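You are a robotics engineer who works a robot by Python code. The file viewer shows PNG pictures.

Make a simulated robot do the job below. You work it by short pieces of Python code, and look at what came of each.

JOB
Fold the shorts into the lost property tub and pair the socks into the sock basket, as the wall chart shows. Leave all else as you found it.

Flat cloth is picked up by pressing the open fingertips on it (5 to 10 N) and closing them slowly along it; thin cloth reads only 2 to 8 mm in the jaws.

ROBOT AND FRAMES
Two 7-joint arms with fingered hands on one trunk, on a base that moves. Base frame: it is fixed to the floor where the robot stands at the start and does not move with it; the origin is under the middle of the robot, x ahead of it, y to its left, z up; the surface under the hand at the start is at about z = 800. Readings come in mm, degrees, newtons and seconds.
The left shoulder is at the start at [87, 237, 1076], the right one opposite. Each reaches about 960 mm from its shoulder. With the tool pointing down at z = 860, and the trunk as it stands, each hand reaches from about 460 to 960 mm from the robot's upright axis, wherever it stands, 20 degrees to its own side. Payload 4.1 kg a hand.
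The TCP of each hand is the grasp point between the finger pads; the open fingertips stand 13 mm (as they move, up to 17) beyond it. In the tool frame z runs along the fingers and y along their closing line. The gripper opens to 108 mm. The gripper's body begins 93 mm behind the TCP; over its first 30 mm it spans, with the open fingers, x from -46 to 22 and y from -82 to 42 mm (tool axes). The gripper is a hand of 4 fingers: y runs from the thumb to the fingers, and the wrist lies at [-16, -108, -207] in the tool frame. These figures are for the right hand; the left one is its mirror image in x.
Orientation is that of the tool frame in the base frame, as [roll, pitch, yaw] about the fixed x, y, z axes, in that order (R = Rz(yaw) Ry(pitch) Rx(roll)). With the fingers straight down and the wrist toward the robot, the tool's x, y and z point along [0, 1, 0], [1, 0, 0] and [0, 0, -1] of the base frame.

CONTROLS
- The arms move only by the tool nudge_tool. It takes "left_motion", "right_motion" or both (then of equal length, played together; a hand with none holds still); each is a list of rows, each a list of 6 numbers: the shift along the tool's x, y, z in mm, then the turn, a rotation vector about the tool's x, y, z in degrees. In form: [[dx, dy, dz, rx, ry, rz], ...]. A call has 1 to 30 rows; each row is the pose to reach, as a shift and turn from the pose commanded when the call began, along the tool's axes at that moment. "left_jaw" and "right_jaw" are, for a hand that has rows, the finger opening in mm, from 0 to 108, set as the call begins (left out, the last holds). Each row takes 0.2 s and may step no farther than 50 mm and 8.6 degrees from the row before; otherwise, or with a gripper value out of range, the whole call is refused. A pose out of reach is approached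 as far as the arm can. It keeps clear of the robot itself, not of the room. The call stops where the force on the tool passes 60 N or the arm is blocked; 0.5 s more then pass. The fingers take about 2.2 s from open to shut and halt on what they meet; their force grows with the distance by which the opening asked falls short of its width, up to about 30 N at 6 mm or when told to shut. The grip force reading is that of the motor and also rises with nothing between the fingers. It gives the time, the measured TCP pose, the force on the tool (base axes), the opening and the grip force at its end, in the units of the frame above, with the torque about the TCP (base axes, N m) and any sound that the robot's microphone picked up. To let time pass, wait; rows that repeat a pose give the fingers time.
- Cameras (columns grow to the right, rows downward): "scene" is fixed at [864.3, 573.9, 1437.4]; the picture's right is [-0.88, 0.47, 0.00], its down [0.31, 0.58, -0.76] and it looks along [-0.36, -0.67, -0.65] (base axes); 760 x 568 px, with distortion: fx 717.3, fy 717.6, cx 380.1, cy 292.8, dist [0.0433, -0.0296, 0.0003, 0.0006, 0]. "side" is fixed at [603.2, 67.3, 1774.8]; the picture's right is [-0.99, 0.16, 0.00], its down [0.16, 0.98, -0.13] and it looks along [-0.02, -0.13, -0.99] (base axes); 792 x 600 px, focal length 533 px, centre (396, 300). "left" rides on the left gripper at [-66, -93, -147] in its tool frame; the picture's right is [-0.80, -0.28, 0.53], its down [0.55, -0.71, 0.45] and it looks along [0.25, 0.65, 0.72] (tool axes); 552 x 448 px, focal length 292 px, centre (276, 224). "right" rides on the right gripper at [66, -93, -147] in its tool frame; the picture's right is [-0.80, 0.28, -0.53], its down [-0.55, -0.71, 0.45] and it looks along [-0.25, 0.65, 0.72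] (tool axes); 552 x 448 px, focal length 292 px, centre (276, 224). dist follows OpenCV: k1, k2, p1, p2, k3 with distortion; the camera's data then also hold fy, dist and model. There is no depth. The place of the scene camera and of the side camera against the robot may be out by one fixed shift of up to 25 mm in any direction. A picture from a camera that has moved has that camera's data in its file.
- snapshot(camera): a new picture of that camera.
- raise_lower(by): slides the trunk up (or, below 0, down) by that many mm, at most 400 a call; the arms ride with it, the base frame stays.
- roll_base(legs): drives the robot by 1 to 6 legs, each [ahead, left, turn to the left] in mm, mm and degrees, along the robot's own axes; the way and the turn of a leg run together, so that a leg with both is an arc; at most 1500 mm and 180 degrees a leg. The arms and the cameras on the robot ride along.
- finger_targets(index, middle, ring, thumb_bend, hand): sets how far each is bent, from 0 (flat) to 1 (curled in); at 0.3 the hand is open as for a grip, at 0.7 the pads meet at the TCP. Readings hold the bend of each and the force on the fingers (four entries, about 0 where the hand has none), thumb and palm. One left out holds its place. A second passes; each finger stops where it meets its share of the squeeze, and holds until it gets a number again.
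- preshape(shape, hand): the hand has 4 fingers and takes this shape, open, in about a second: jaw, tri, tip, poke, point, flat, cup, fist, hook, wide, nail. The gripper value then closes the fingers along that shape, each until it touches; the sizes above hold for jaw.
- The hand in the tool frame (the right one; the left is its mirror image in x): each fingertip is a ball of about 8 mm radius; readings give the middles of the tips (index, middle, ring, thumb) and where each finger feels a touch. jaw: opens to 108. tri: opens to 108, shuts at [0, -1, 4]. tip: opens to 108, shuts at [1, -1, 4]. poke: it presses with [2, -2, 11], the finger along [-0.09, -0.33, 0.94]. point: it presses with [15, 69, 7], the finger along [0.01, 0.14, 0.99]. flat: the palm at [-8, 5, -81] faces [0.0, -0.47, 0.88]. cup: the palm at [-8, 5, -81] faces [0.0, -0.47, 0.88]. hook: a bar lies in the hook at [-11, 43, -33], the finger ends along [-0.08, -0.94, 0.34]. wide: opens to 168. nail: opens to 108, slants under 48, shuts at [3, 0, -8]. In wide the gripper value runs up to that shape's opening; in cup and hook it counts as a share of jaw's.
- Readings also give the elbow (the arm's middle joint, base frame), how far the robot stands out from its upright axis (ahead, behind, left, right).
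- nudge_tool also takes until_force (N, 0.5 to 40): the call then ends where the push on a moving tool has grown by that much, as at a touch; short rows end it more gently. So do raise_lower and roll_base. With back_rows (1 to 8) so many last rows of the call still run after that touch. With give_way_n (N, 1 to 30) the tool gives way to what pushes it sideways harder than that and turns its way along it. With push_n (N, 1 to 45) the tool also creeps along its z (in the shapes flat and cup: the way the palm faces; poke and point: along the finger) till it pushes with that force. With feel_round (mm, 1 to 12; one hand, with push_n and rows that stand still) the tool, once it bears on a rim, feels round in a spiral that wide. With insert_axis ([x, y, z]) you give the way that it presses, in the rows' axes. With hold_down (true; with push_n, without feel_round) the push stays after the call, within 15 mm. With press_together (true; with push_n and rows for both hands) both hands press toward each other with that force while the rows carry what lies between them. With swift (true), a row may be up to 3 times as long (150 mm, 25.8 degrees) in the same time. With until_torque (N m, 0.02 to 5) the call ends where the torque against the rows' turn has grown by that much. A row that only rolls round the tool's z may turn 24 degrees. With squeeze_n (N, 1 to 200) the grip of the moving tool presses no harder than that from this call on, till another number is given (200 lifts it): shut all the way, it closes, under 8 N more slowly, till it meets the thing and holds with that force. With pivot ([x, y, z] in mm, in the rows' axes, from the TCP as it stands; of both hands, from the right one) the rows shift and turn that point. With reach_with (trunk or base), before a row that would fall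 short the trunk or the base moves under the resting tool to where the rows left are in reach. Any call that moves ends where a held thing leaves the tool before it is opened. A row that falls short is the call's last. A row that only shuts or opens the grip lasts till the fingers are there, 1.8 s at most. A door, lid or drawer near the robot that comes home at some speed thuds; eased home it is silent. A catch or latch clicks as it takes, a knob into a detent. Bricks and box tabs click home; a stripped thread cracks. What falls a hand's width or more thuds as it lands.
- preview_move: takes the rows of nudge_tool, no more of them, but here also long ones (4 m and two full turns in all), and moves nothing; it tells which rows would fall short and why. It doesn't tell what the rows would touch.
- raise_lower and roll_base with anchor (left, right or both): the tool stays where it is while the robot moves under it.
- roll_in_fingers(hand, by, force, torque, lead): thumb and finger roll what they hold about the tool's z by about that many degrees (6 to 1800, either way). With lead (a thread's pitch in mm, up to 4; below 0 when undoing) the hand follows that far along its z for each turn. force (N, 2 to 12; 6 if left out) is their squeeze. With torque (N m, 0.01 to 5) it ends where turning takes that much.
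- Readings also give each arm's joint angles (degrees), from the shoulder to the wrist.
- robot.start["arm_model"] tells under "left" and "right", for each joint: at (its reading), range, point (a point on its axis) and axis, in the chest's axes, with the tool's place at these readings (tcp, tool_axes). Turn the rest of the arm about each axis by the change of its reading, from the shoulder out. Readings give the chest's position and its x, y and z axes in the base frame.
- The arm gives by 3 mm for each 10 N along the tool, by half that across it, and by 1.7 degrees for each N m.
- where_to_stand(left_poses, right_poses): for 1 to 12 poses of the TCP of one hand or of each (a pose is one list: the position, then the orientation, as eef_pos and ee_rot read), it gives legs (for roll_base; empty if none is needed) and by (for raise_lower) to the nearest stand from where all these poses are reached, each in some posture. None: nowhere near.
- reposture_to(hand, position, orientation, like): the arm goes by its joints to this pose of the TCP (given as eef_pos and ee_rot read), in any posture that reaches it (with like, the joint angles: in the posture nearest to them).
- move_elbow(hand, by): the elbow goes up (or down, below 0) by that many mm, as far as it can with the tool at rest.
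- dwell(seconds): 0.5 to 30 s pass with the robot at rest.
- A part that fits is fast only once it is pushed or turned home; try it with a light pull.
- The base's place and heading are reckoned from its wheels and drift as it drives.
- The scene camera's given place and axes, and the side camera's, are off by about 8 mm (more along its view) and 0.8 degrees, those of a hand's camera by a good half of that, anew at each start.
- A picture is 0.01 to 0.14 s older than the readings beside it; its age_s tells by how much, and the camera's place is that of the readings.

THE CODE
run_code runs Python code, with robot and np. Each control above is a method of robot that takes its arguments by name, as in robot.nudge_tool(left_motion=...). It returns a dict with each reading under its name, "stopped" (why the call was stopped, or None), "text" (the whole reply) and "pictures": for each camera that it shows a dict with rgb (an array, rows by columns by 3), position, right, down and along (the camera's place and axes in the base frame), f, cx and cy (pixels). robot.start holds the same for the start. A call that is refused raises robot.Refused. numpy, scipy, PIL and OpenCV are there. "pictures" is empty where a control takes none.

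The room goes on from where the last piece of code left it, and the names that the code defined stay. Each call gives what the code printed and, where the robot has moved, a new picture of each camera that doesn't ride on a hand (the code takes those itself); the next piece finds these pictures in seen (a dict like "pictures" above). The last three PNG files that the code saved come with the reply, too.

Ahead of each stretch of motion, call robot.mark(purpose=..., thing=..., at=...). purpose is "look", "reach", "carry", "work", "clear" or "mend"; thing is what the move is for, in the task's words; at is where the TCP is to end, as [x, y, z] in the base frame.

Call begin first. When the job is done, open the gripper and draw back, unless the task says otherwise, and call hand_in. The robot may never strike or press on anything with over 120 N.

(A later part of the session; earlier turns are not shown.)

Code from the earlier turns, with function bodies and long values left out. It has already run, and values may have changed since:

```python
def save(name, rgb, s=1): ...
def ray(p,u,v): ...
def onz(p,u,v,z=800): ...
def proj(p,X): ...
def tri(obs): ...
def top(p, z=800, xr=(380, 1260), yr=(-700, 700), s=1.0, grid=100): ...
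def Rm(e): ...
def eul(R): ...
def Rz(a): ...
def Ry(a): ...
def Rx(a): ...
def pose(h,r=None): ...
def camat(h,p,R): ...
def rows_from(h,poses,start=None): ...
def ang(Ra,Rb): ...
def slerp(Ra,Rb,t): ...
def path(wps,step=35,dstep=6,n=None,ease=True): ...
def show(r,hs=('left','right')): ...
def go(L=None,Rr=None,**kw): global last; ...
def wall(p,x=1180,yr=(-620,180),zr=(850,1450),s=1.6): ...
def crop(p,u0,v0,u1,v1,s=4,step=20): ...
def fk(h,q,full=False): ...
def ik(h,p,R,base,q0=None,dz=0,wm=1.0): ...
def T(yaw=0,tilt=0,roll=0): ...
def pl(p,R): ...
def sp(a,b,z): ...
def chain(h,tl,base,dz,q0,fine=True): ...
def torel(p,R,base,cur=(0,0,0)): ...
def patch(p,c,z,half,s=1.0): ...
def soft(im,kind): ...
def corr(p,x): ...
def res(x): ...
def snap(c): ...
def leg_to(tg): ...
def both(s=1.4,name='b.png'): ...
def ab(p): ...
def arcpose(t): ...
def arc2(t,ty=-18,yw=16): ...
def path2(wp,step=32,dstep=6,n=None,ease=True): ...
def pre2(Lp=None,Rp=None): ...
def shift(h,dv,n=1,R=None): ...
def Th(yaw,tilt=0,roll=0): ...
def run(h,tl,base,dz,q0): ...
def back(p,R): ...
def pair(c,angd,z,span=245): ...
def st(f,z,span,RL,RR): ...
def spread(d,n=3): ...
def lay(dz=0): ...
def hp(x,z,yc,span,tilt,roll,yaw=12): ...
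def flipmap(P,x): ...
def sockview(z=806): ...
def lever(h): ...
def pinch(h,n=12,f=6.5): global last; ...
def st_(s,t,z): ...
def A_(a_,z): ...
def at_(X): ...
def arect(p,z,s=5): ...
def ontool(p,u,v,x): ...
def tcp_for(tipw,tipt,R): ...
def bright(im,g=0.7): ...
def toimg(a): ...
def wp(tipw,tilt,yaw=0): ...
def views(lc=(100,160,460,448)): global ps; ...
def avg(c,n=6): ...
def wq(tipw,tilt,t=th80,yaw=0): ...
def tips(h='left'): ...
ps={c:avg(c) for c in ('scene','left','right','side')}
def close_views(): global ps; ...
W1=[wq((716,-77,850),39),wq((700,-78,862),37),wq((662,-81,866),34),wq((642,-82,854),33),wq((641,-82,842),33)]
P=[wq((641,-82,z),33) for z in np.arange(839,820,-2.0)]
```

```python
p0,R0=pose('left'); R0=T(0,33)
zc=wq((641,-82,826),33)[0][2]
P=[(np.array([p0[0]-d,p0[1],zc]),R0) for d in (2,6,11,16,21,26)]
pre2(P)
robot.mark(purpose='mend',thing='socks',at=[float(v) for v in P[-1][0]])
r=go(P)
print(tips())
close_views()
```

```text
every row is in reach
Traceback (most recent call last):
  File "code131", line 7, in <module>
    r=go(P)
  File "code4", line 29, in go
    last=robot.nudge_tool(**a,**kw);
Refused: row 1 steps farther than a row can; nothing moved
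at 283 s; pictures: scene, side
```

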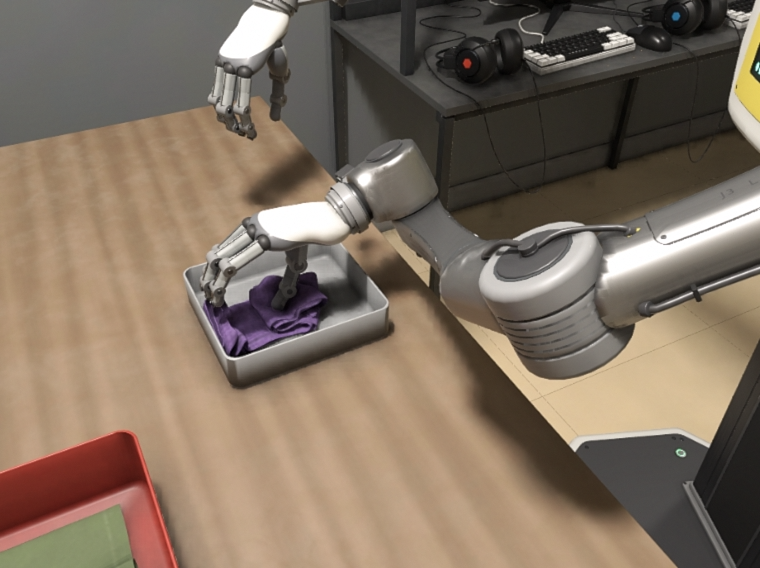

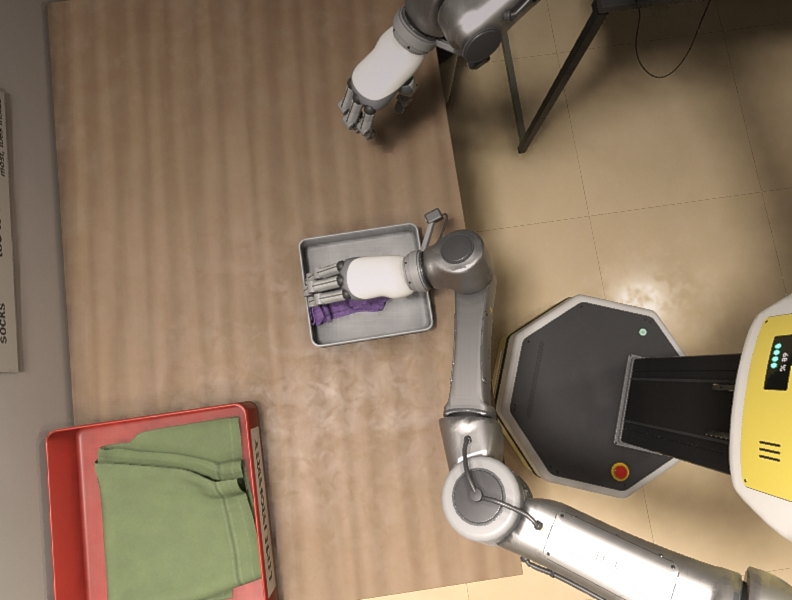

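```python
R0=np.array([[0,1,0],[1,0,0],[0,0,-1.]])
print(np.round(T(0,33),3)); print(np.round(pose('left')[1],3))
pc,_=pose('left')
zc=wq((641,-82,826),33)[0][2]; print(pc,zc)
assert abs(zc-pc[2])<3
P=[(np.array([pc[0]-d,pc[1],zc]),T(0,33)) for d in (2,6,11,16,21,26)]
pre2(P)
robot.mark(purpose='mend',thing='socks',at=[float(v) for v in P[-1][0]])
r=go(P)
print(tips())
close_views()
```

```text
[[ 0.     0.839  0.545]
 [ 1.     0.     0.   ]
 [ 0.     0.545 -0.839]]
[[ 0.002  0.843  0.537]
 [ 1.    -0.005  0.005]
 [ 0.007  0.537 -0.843]]
[680.2 -86.4 855.3] 854.1892286001679
every row is in reach
t 284.5 stopped None
left pos [654.7, -87.0, 854.8] rot [146.9, 0.3, 90.4] F [0.3, 0.7, 3.9] gap 81.1 grip 0.1 ff [0.0, 0.0, 0.0, 0.0, 0.0, 0.0] elbow [502.7, 262.4, 1030.8] q [60.0, 7.2, -88.9, 77.3, -4.3, -100.9, 113.9]
[[697.7 -95.8 876.9]
 [695.9 -77.2 876.3]
 [694.8 -58.5 881.4]
 [616.6 -82.7 826.9]]
at 285 s; pictures: scene, side, a.png, b.png, c.png
```

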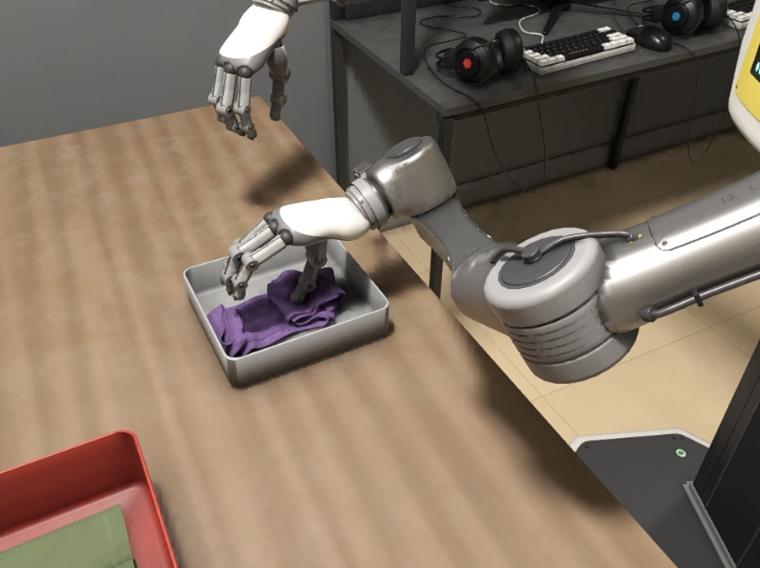

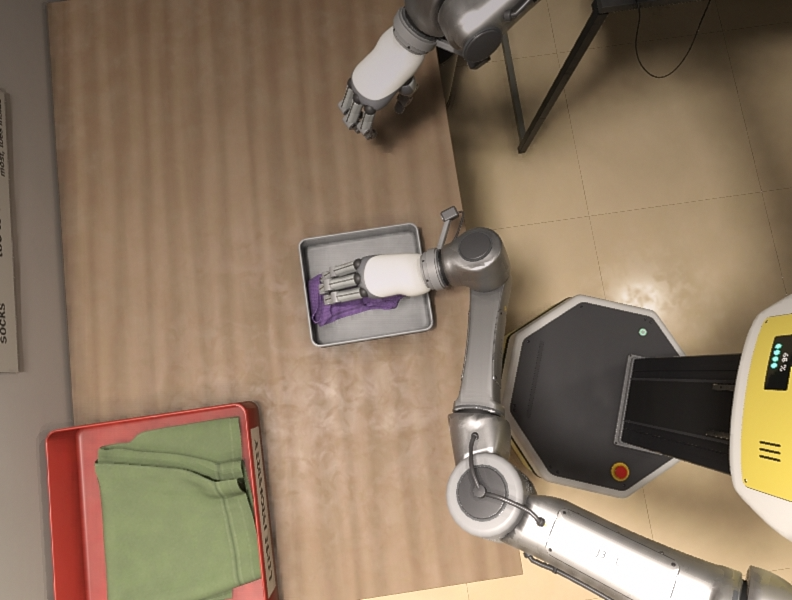

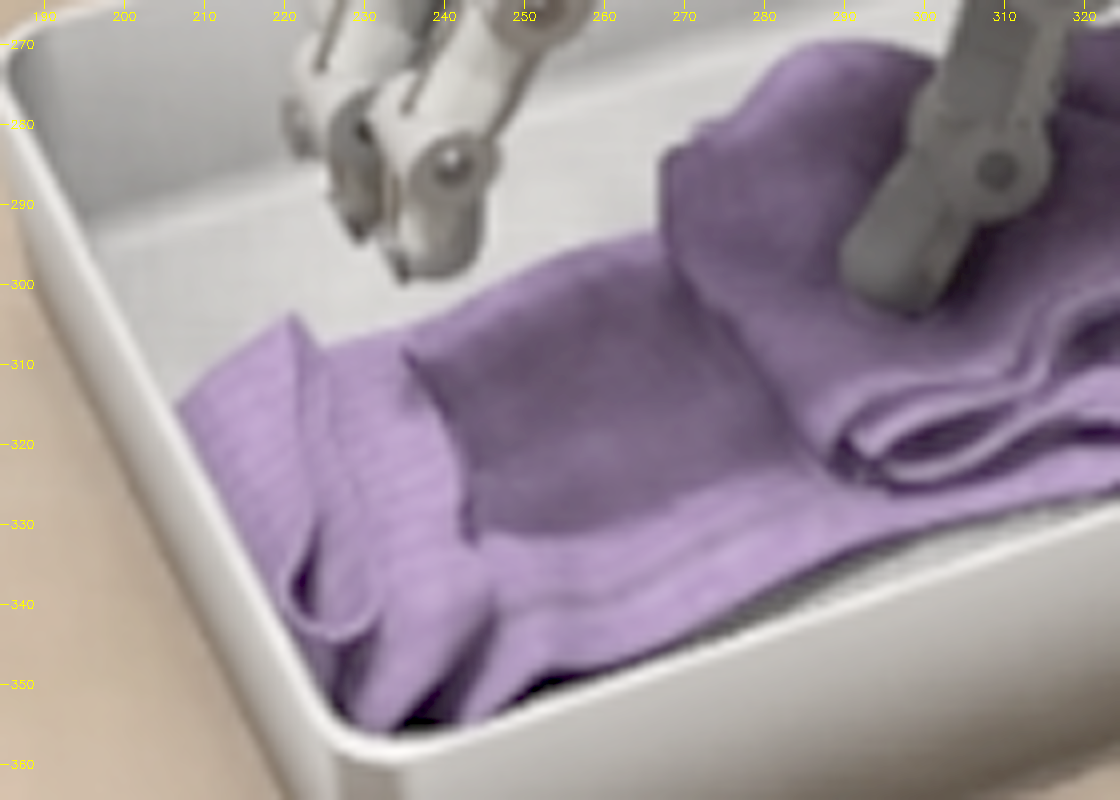

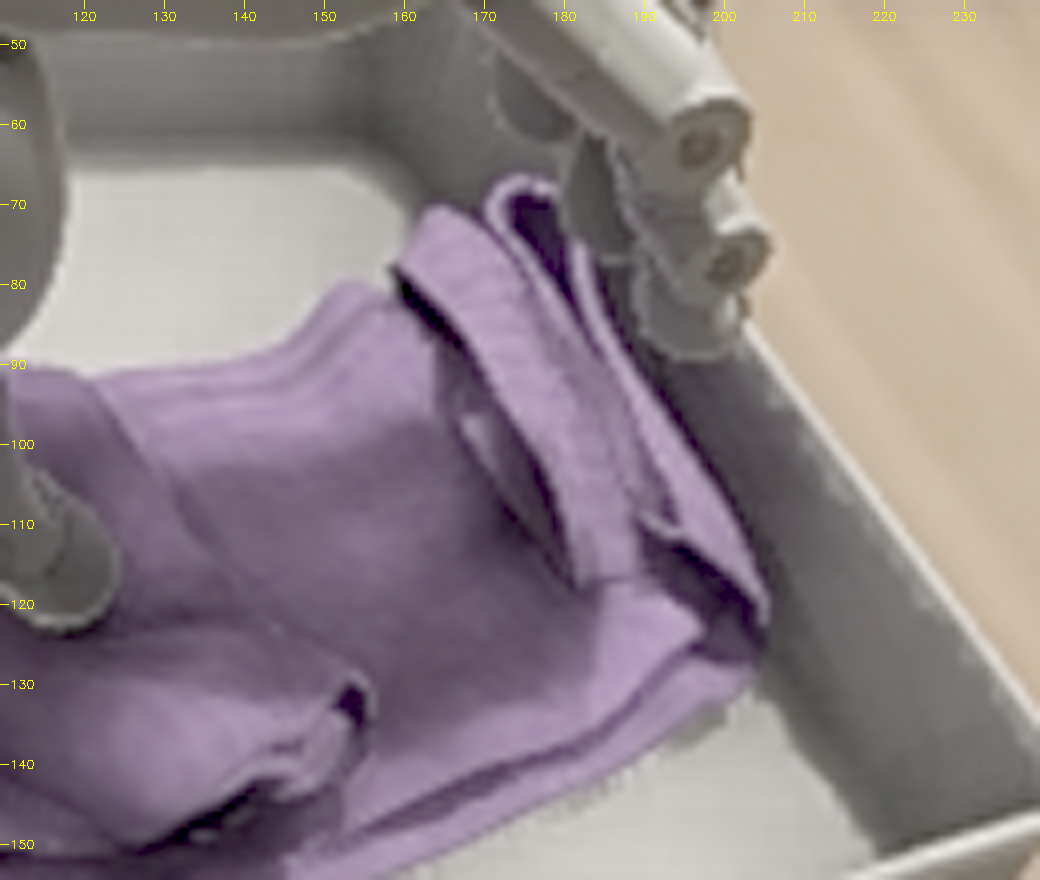

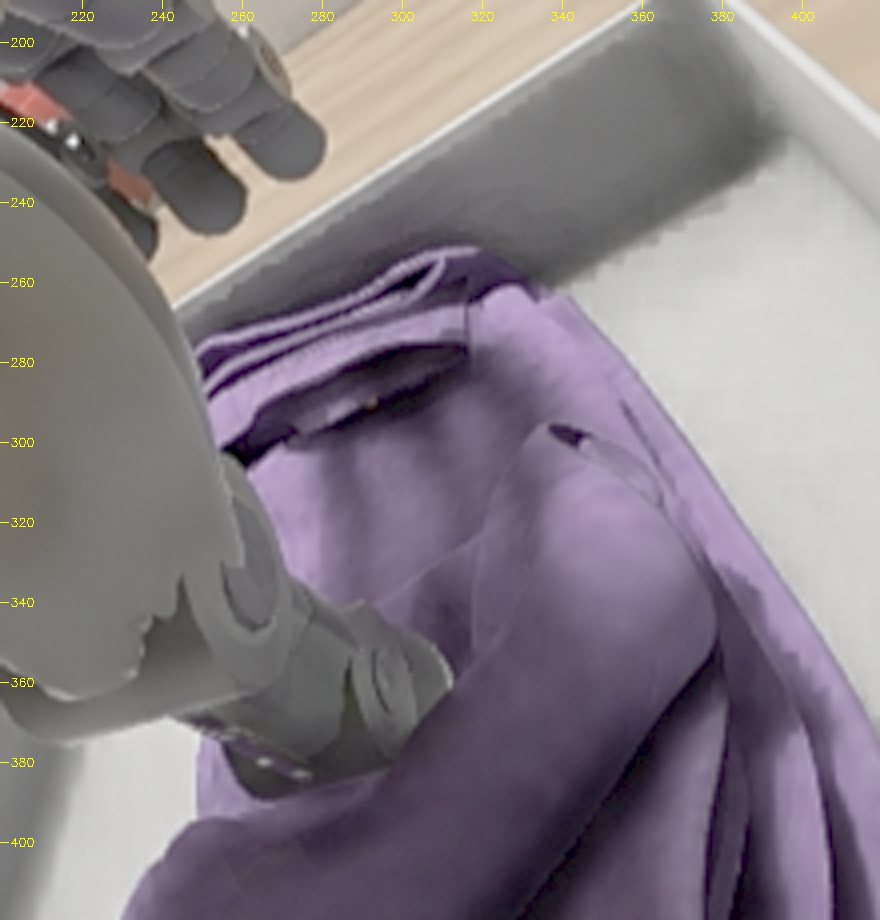

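```python
print('upper right',tri([(ps['left'],316,277),(ps['scene'],234.5,307.5),(ps['right'],182,118)]))
print('lower right',tri([(ps['left'],309,254),(ps['scene'],221,303.5),(ps['right'],190,110)]))
print('upper left',tri([(ps['scene'],246,337),(ps['right'],159,78)]))
print('lower left',tri([(ps['scene'],226,343),(ps['right'],173,68)]))
print('crest right',tri([(ps['left'],328,261),(ps['right'],197,123)]))
print('nose right',tri([(ps['left'],337,296),(ps['right'],153,129),(ps['scene'],268,283)]))
bright(toimg(crop(ps['scene'],195,285,275,362,s=12,step=10)),0.7).save('a.png')
bright(toimg(crop(ps['right'],140,55,220,140,s=11,step=10)),0.6).save('b.png')
bright(toimg(crop(ps['left'],235,230,365,330,s=8,step=10)),0.6).save('c.png')
```

```text
upper right (array([ 692.78046818, -101.47446741,  826.11964247]), [1.3, 1.7, 0.5])
lower right (array([ 706.13535929, -102.51263769,  837.79255017]), [1.4, 3.8, 5.0])
upper left (array([699.80201573, -40.2126119 , 830.12245628]), [1.2, 1.2])
lower left (array([725.47882374, -32.85757934, 837.50162391]), [2.1, 2.1])
crest right (array([ 710.75290725, -111.51169221,  822.73169267]), [0.4, 0.4])
nose right (array([ 640.02761997, -116.83001186,  836.27926162]), [0.9, 2.4, 1.9])
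at 285 s; pictures: a.png, b.png, c.png
```

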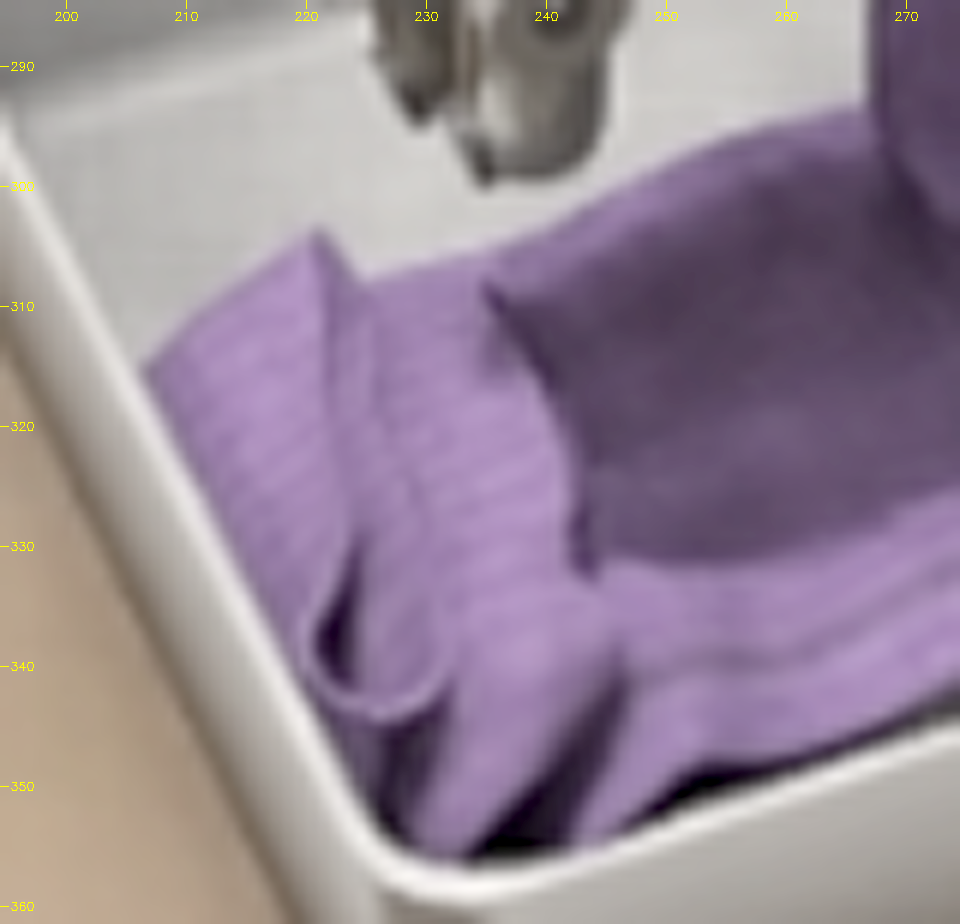

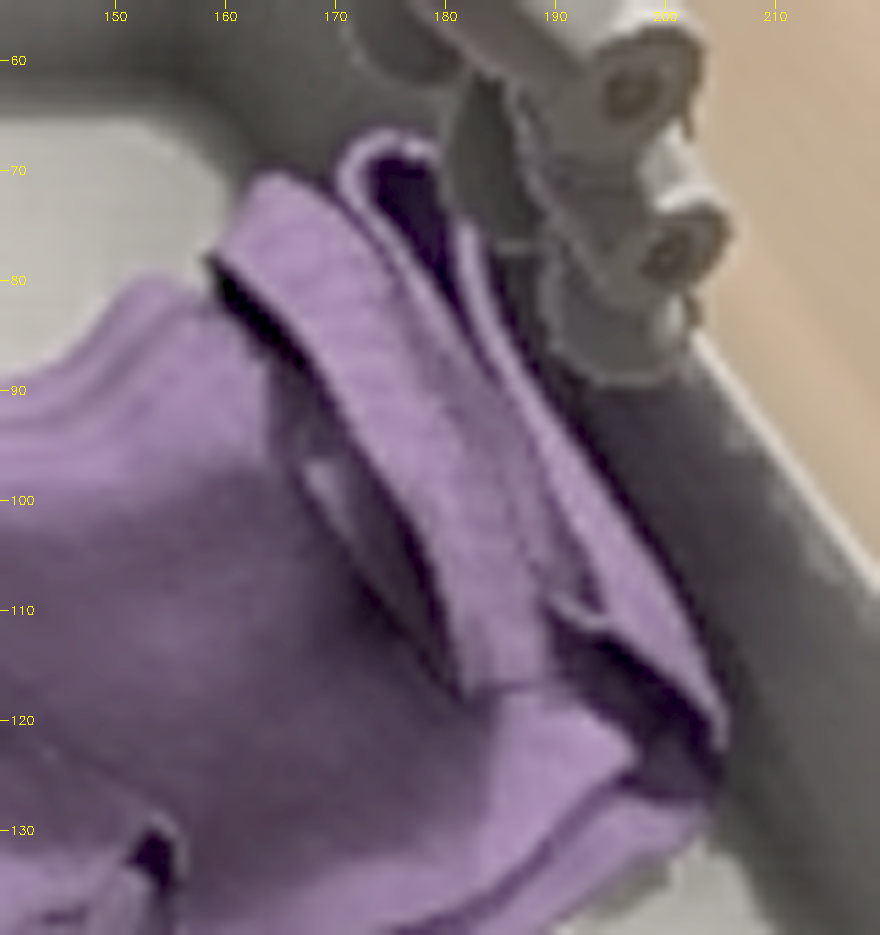

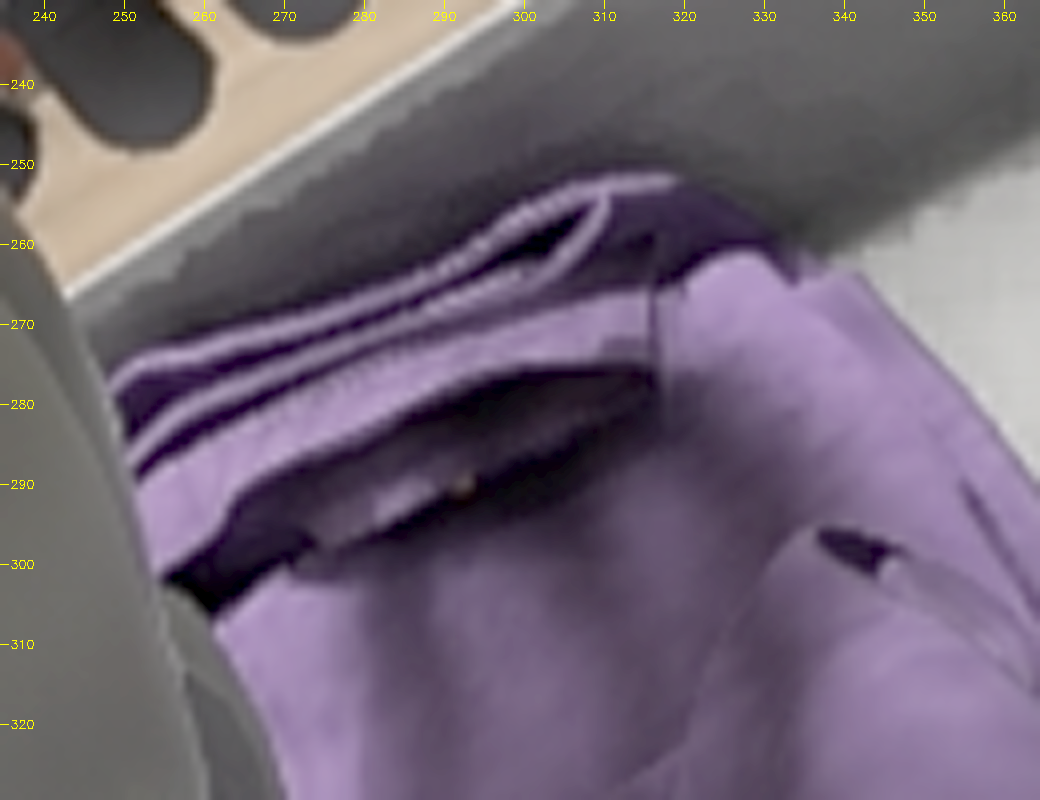

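```python
pc,_=pose('left')
P=[(np.array([pc[0]-d,pc[1],zc]),T(0,33)) for d in (3,7,11)]
pre2(P)
robot.mark(purpose='mend',thing='socks',at=[float(v) for v in P[-1][0]])
r=go(P)
print(tips())
ps={c:avg(c,4) for c in ('scene','left','right')}
bright(toimg(crop(ps['scene'],195,275,295,362,s=10,step=10)),0.7).save('a.png')
bright(toimg(crop(ps['right'],130,55,220,145,s=10,step=10)),0.6).save('b.png')
bright(toimg(crop(ps['left'],235,220,365,330,s=8,step=10)),0.6).save('c.png')
```

```text
every row is in reach
t 285.6 stopped None
left pos [644.6, -86.7, 854.0] rot [147.0, 0.3, 89.7] F [1.0, -0.2, 4.1] gap 81.1 grip 0.0 ff [0.0, 0.0, 0.0, 0.1, 0.0, 0.0] elbow [500.5, 261.3, 1029.4] q [59.5, 7.0, -88.9, 78.7, -4.9, -102.0, 113.6]
[[687.5 -96.  876. ]
 [685.9 -77.4 875.4]
 [685.1 -58.7 880.5]
 [606.5 -81.9 826.1]]
at 286 s; pictures: scene, side, a.png, b.png, c.png
```

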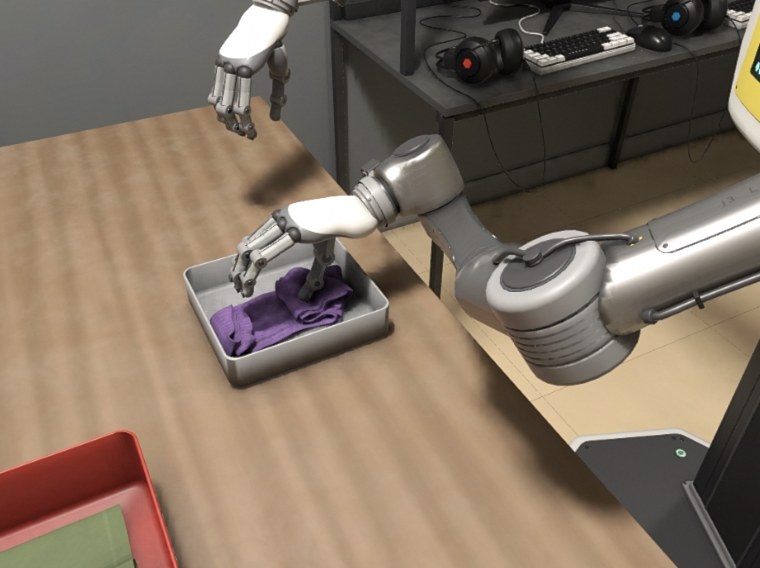

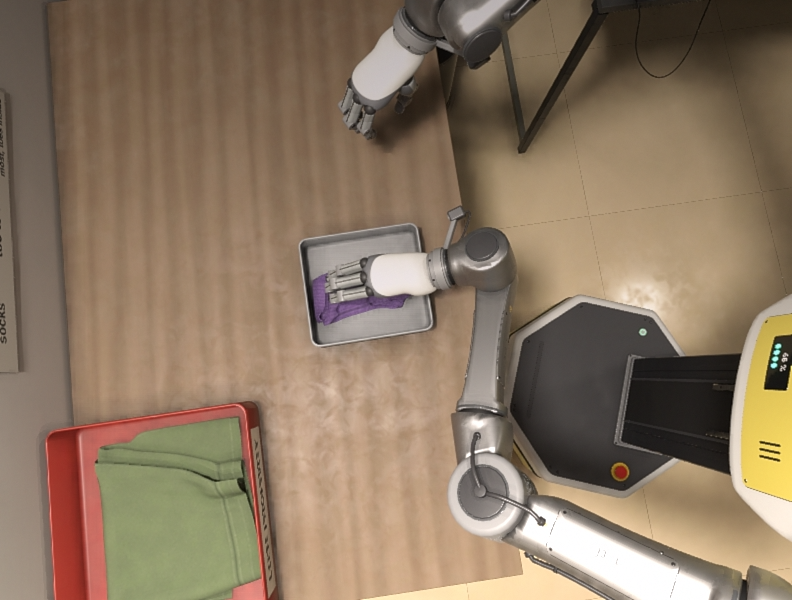

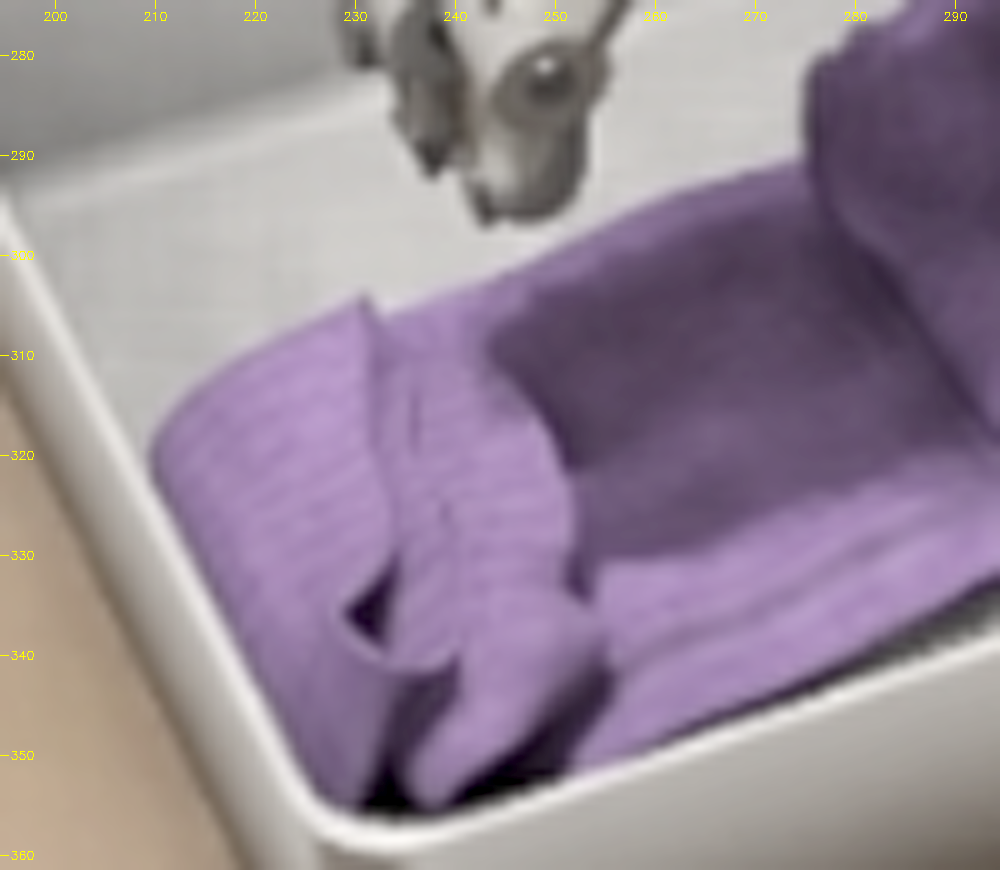

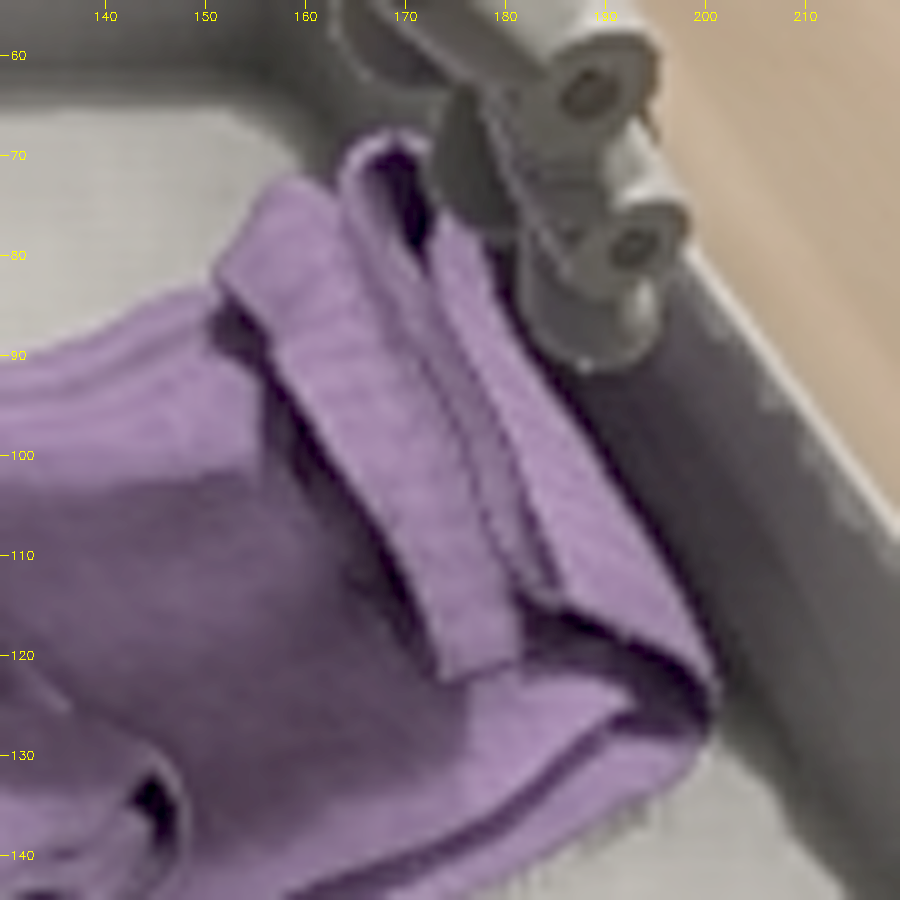

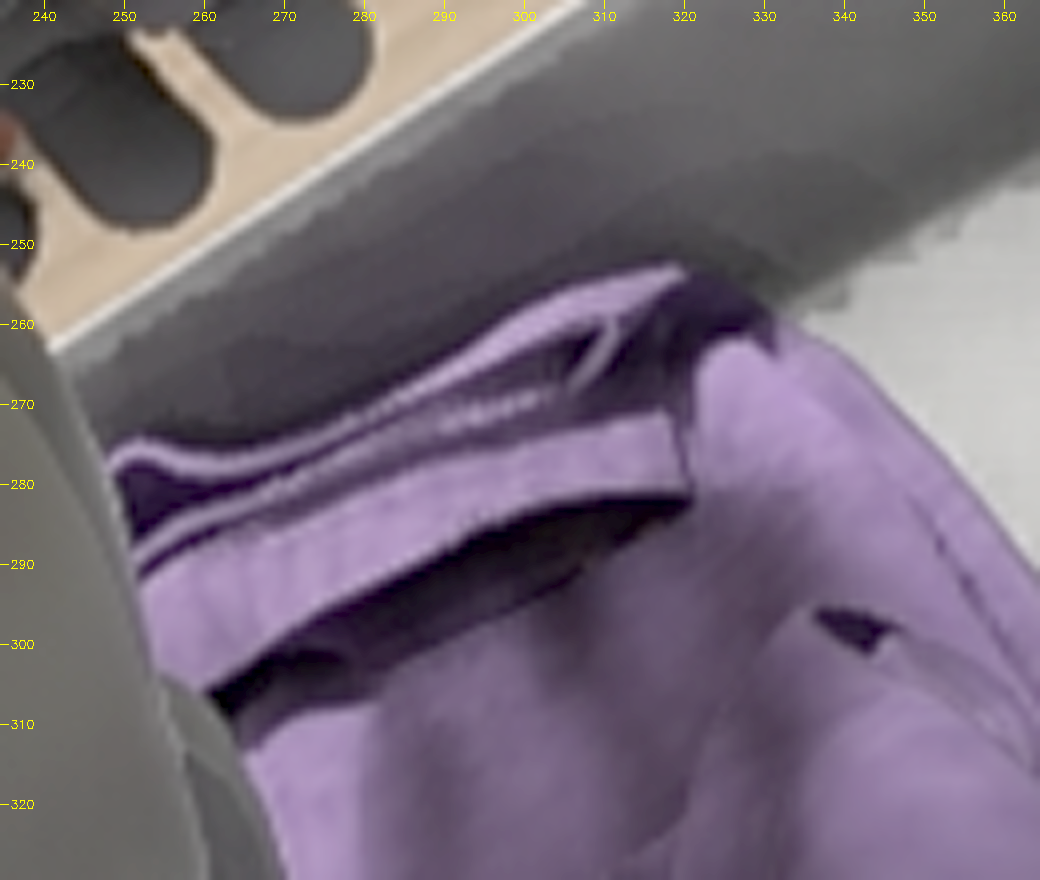

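```python
W=[wq((607,-82,836),32),wq((612,-80,850),28),wq((622,-76,856),20)]
P=path([pose('left')]+W,step=11,dstep=4)
pre2(P)
robot.mark(purpose='reach',thing='socks',at=[float(v) for v in P[-1][0]])
r=go(P)
last=robot.finger_targets(index=0.12,middle=0.12,ring=0.12,thumb_bend=0.7,hand='left')
print(last['left_fingertips'],last['left_bend']); print(tips())
ps={c:avg(c,4) for c in ('scene','left','right')}
bright(toimg(crop(ps['scene'],150,215,370,365,s=5,step=20)),0.7).save('a.png')
bright(toimg(crop(ps['right'],40,20,260,190,s=5,step=20)),0.6).save('b.png')
bright(toimg(crop(ps['left'],150,160,440,448,s=3,step=20)),0.6).save('c.png')
```

```text
every row is in reach
t 287.0 stopped None
left pos [664.7, -81.8, 873.4] rot [160.1, -0.2, 90.2] F [0.6, 0.2, 0.1] gap 81.1 grip 0.1 ff [0.0, 0.0, 0.0, 0.1, 0.1, 0.0] elbow [518.8, 274.3, 1046.9] q [61.4, 10.6, -79.8, 82.9, 6.8, -99.1, 106.4]
[[-11.2, 89.6, -11.8], [10.7, 92.9, -4.9], [32.2, 90.5, -12.4], [-1.5, -7.2, 3.4]] [0.12, 0.13, 0.12, 0.73]
[[744.6 -93.2 915.2]
 [750.1 -71.3 909.8]
 [745.2 -49.8 916.1]
 [658.9 -83.4 867.6]]
at 288 s; pictures: scene, side, a.png, b.png, c.png
```

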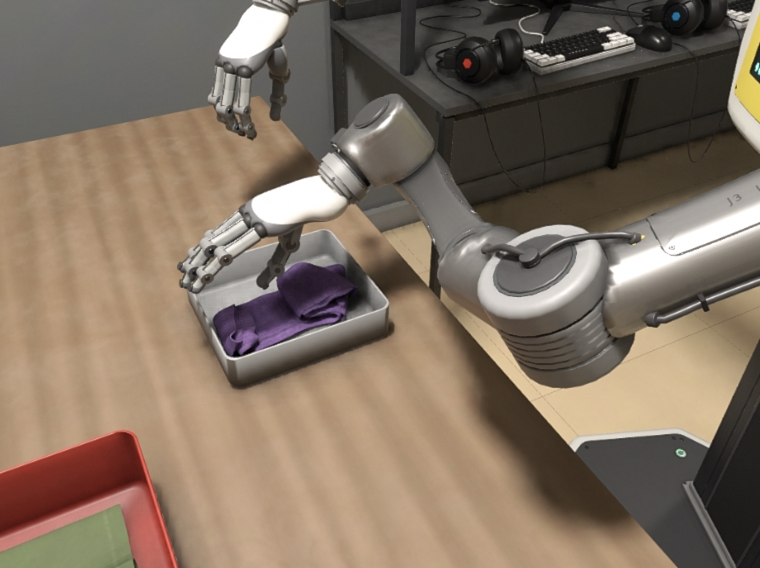

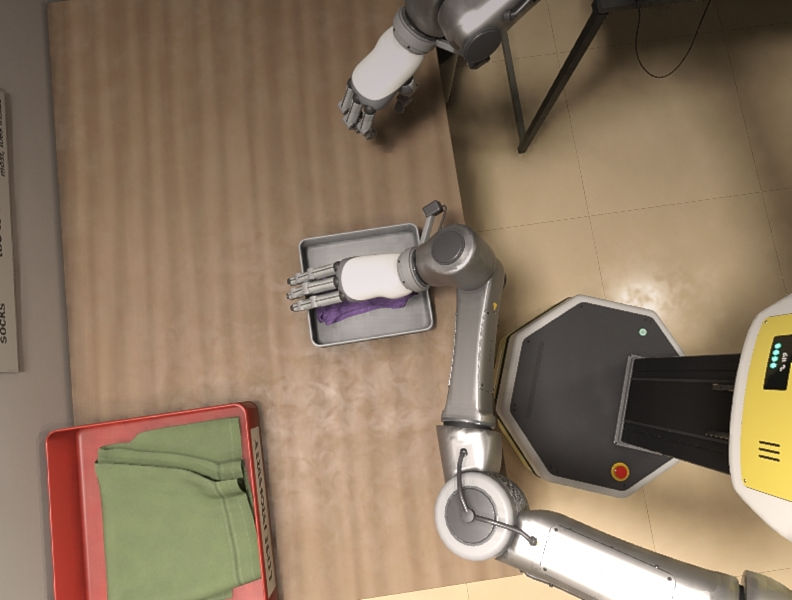

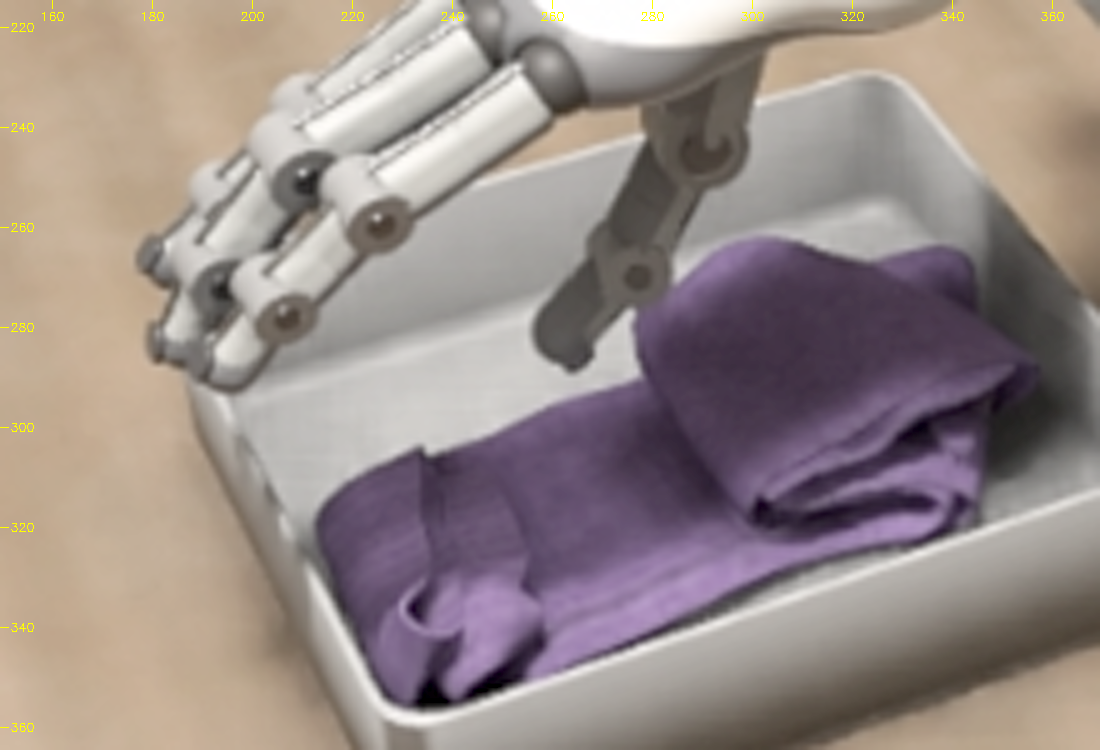

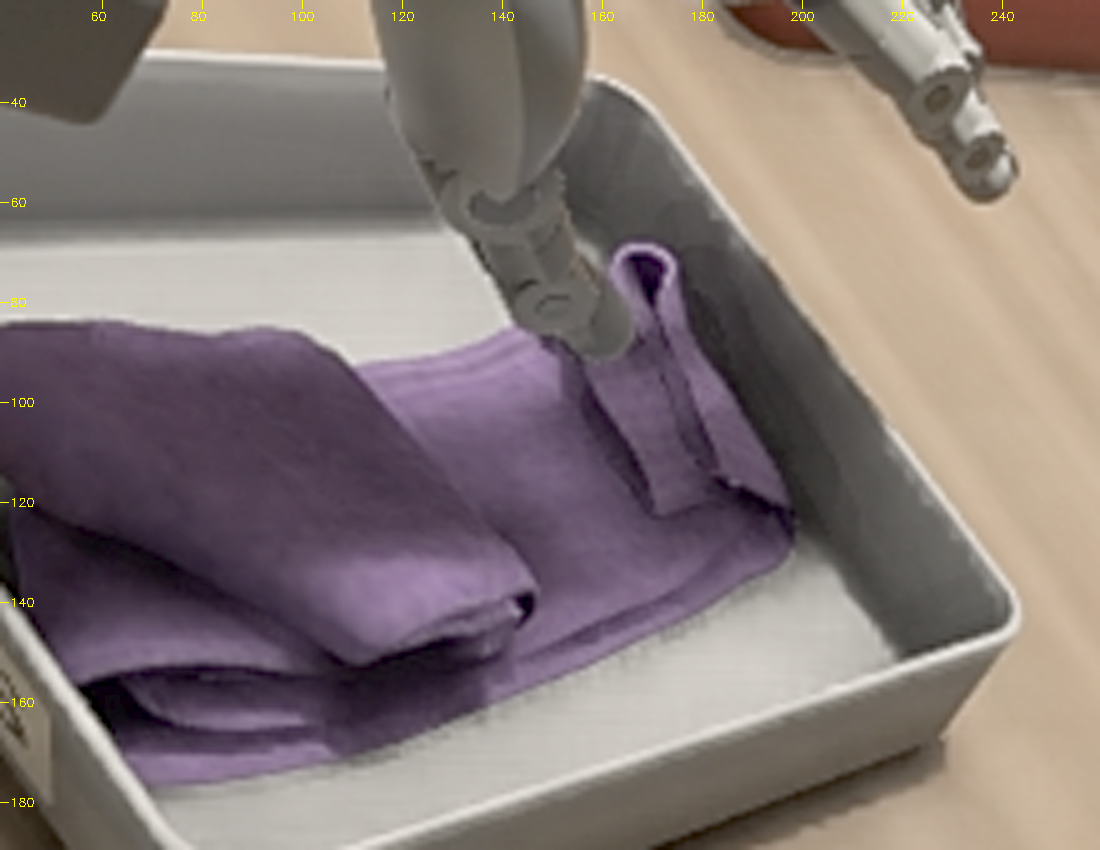

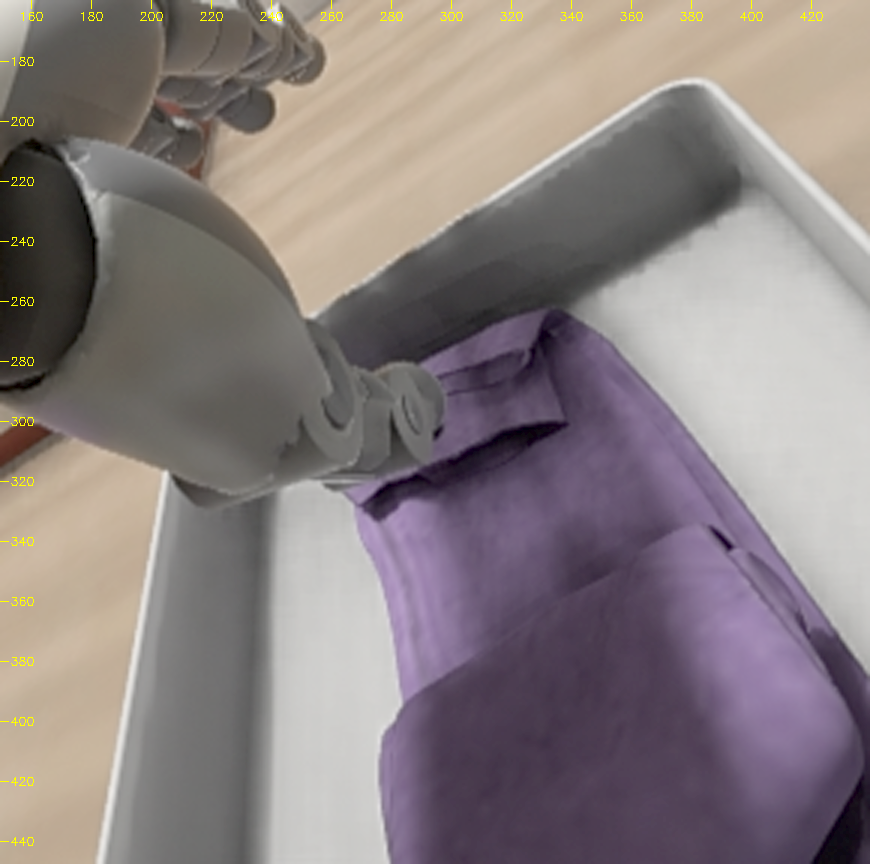

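```python
print('upper right',tri([(ps['left'],338,301),(ps['right'],170,122.5)]))
print('lower right',tri([(ps['left'],326,277),(ps['scene'],234,304),(ps['right'],183,116)]))
print('belly',tri([(ps['left'],335,263),(ps['right'],198,124)]))
print('nose',tri([(ps['left'],385,334),(ps['right'],145,137)]))
th7=[-1.5,-7.2,3.4]
def w7(tipw,tilt,yaw=0): return wq(tipw,tilt,th7,yaw)
W1=[w7((655,-75,840),19),w7((655,-73,824),18),w7((655,-73,816.6),18)]
P=path([pose('left')]+W1,step=9,dstep=3)+[w7(p,18) for p in ((658,-73,816.6),(663,-73,816.6),(668,-73,816.6),(669,-73,820),(673,-73,820.5),(678,-73,820.5),(683,-73,821.5),(688,-73,824))]
for p,R in P[-9:]: print(np.round(p+R@np.array([10.7,92.9,-4.9]),0),end=' ')
pre2(P)
```

```text
upper right (array([ 676.04764012, -100.82479036,  820.96390722]), [0.0, 0.0])
lower right (array([ 692.50694879, -102.38789192,  831.61956783]), [0.8, 1.5, 1.3])
belly (array([ 717.369935  , -108.78111799,  817.11320105]), [0.5, 0.5])
nose (array([ 621.93302057, -124.81631781,  839.70598382]), [0.7, 0.7])
[748. -61. 855.] [751. -61. 855.] [756. -61. 855.] [761. -61. 855.] [762. -61. 859.] [766. -61. 859.] [771. -61. 859.] [776. -61. 860.] [781. -61. 863.] every row is in reach
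at 288 s; pictures: scene, side
```

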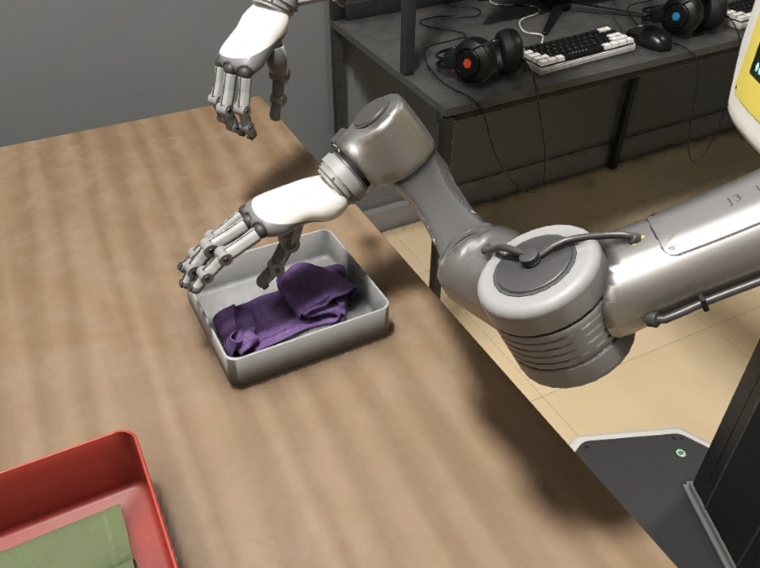

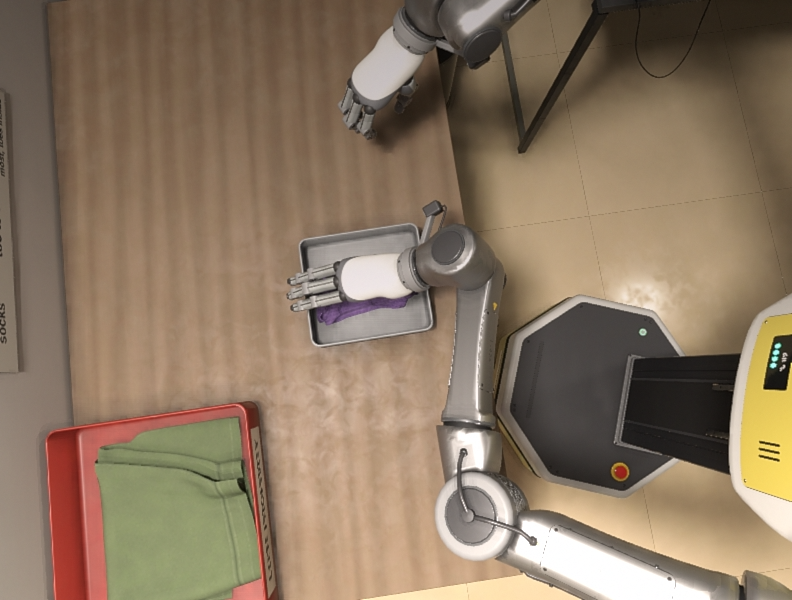

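```python
W1=[w7((655,-75,840),23),w7((655,-73,824),24),w7((655,-73,816.6),24)]
P=path([pose('left')]+W1,step=9,dstep=3)+[w7(p,24) for p in ((658,-73,816.6),(663,-73,816.6),(668,-73,816.6),(669,-73,820),(673,-73,820.5),(678,-73,820.5),(683,-73,821.5),(688,-73,824))]
pre2(P)
robot.mark(purpose='work',thing='socks',at=[float(v) for v in P[-1][0]])
r=go(P)
print(tips())
def cv2_():
    global ps
    ps={c:avg(c,4) for c in ('scene','left','right')}
    bright(toimg(crop(ps['scene'],185,270,305,365,s=9,step=10)),0.55).save('a.png')
    bright(toimg(crop(ps['right'],125,45,235,150,s=9,step=10)),0.5).save('b.png')
    bright(toimg(crop(ps['left'],210,200,390,380,s=5,step=20)),0.5).save('c.png')
cv2_()
```

```text
every row is in reach
t 291.7 stopped None
left pos [692.3, -71.4, 828.8] rot [156.2, -0.3, 90.2] F [-1.0, -0.1, 0.9] gap 83.3 grip 0.1 ff [0.0, 0.0, 0.0, 0.0, 0.1, 0.1] elbow [514.8, 281.7, 1032.4] q [59.1, 10.8, -84.1, 75.7, 2.0, -92.3, 109.7]
[[769.6 -82.6 875.7]
 [777.4 -61.  872. ]
 [770.  -39.2 876.8]
 [687.1 -72.9 822.8]]
at 292 s; pictures: scene, side, a.png, b.png, c.png
```

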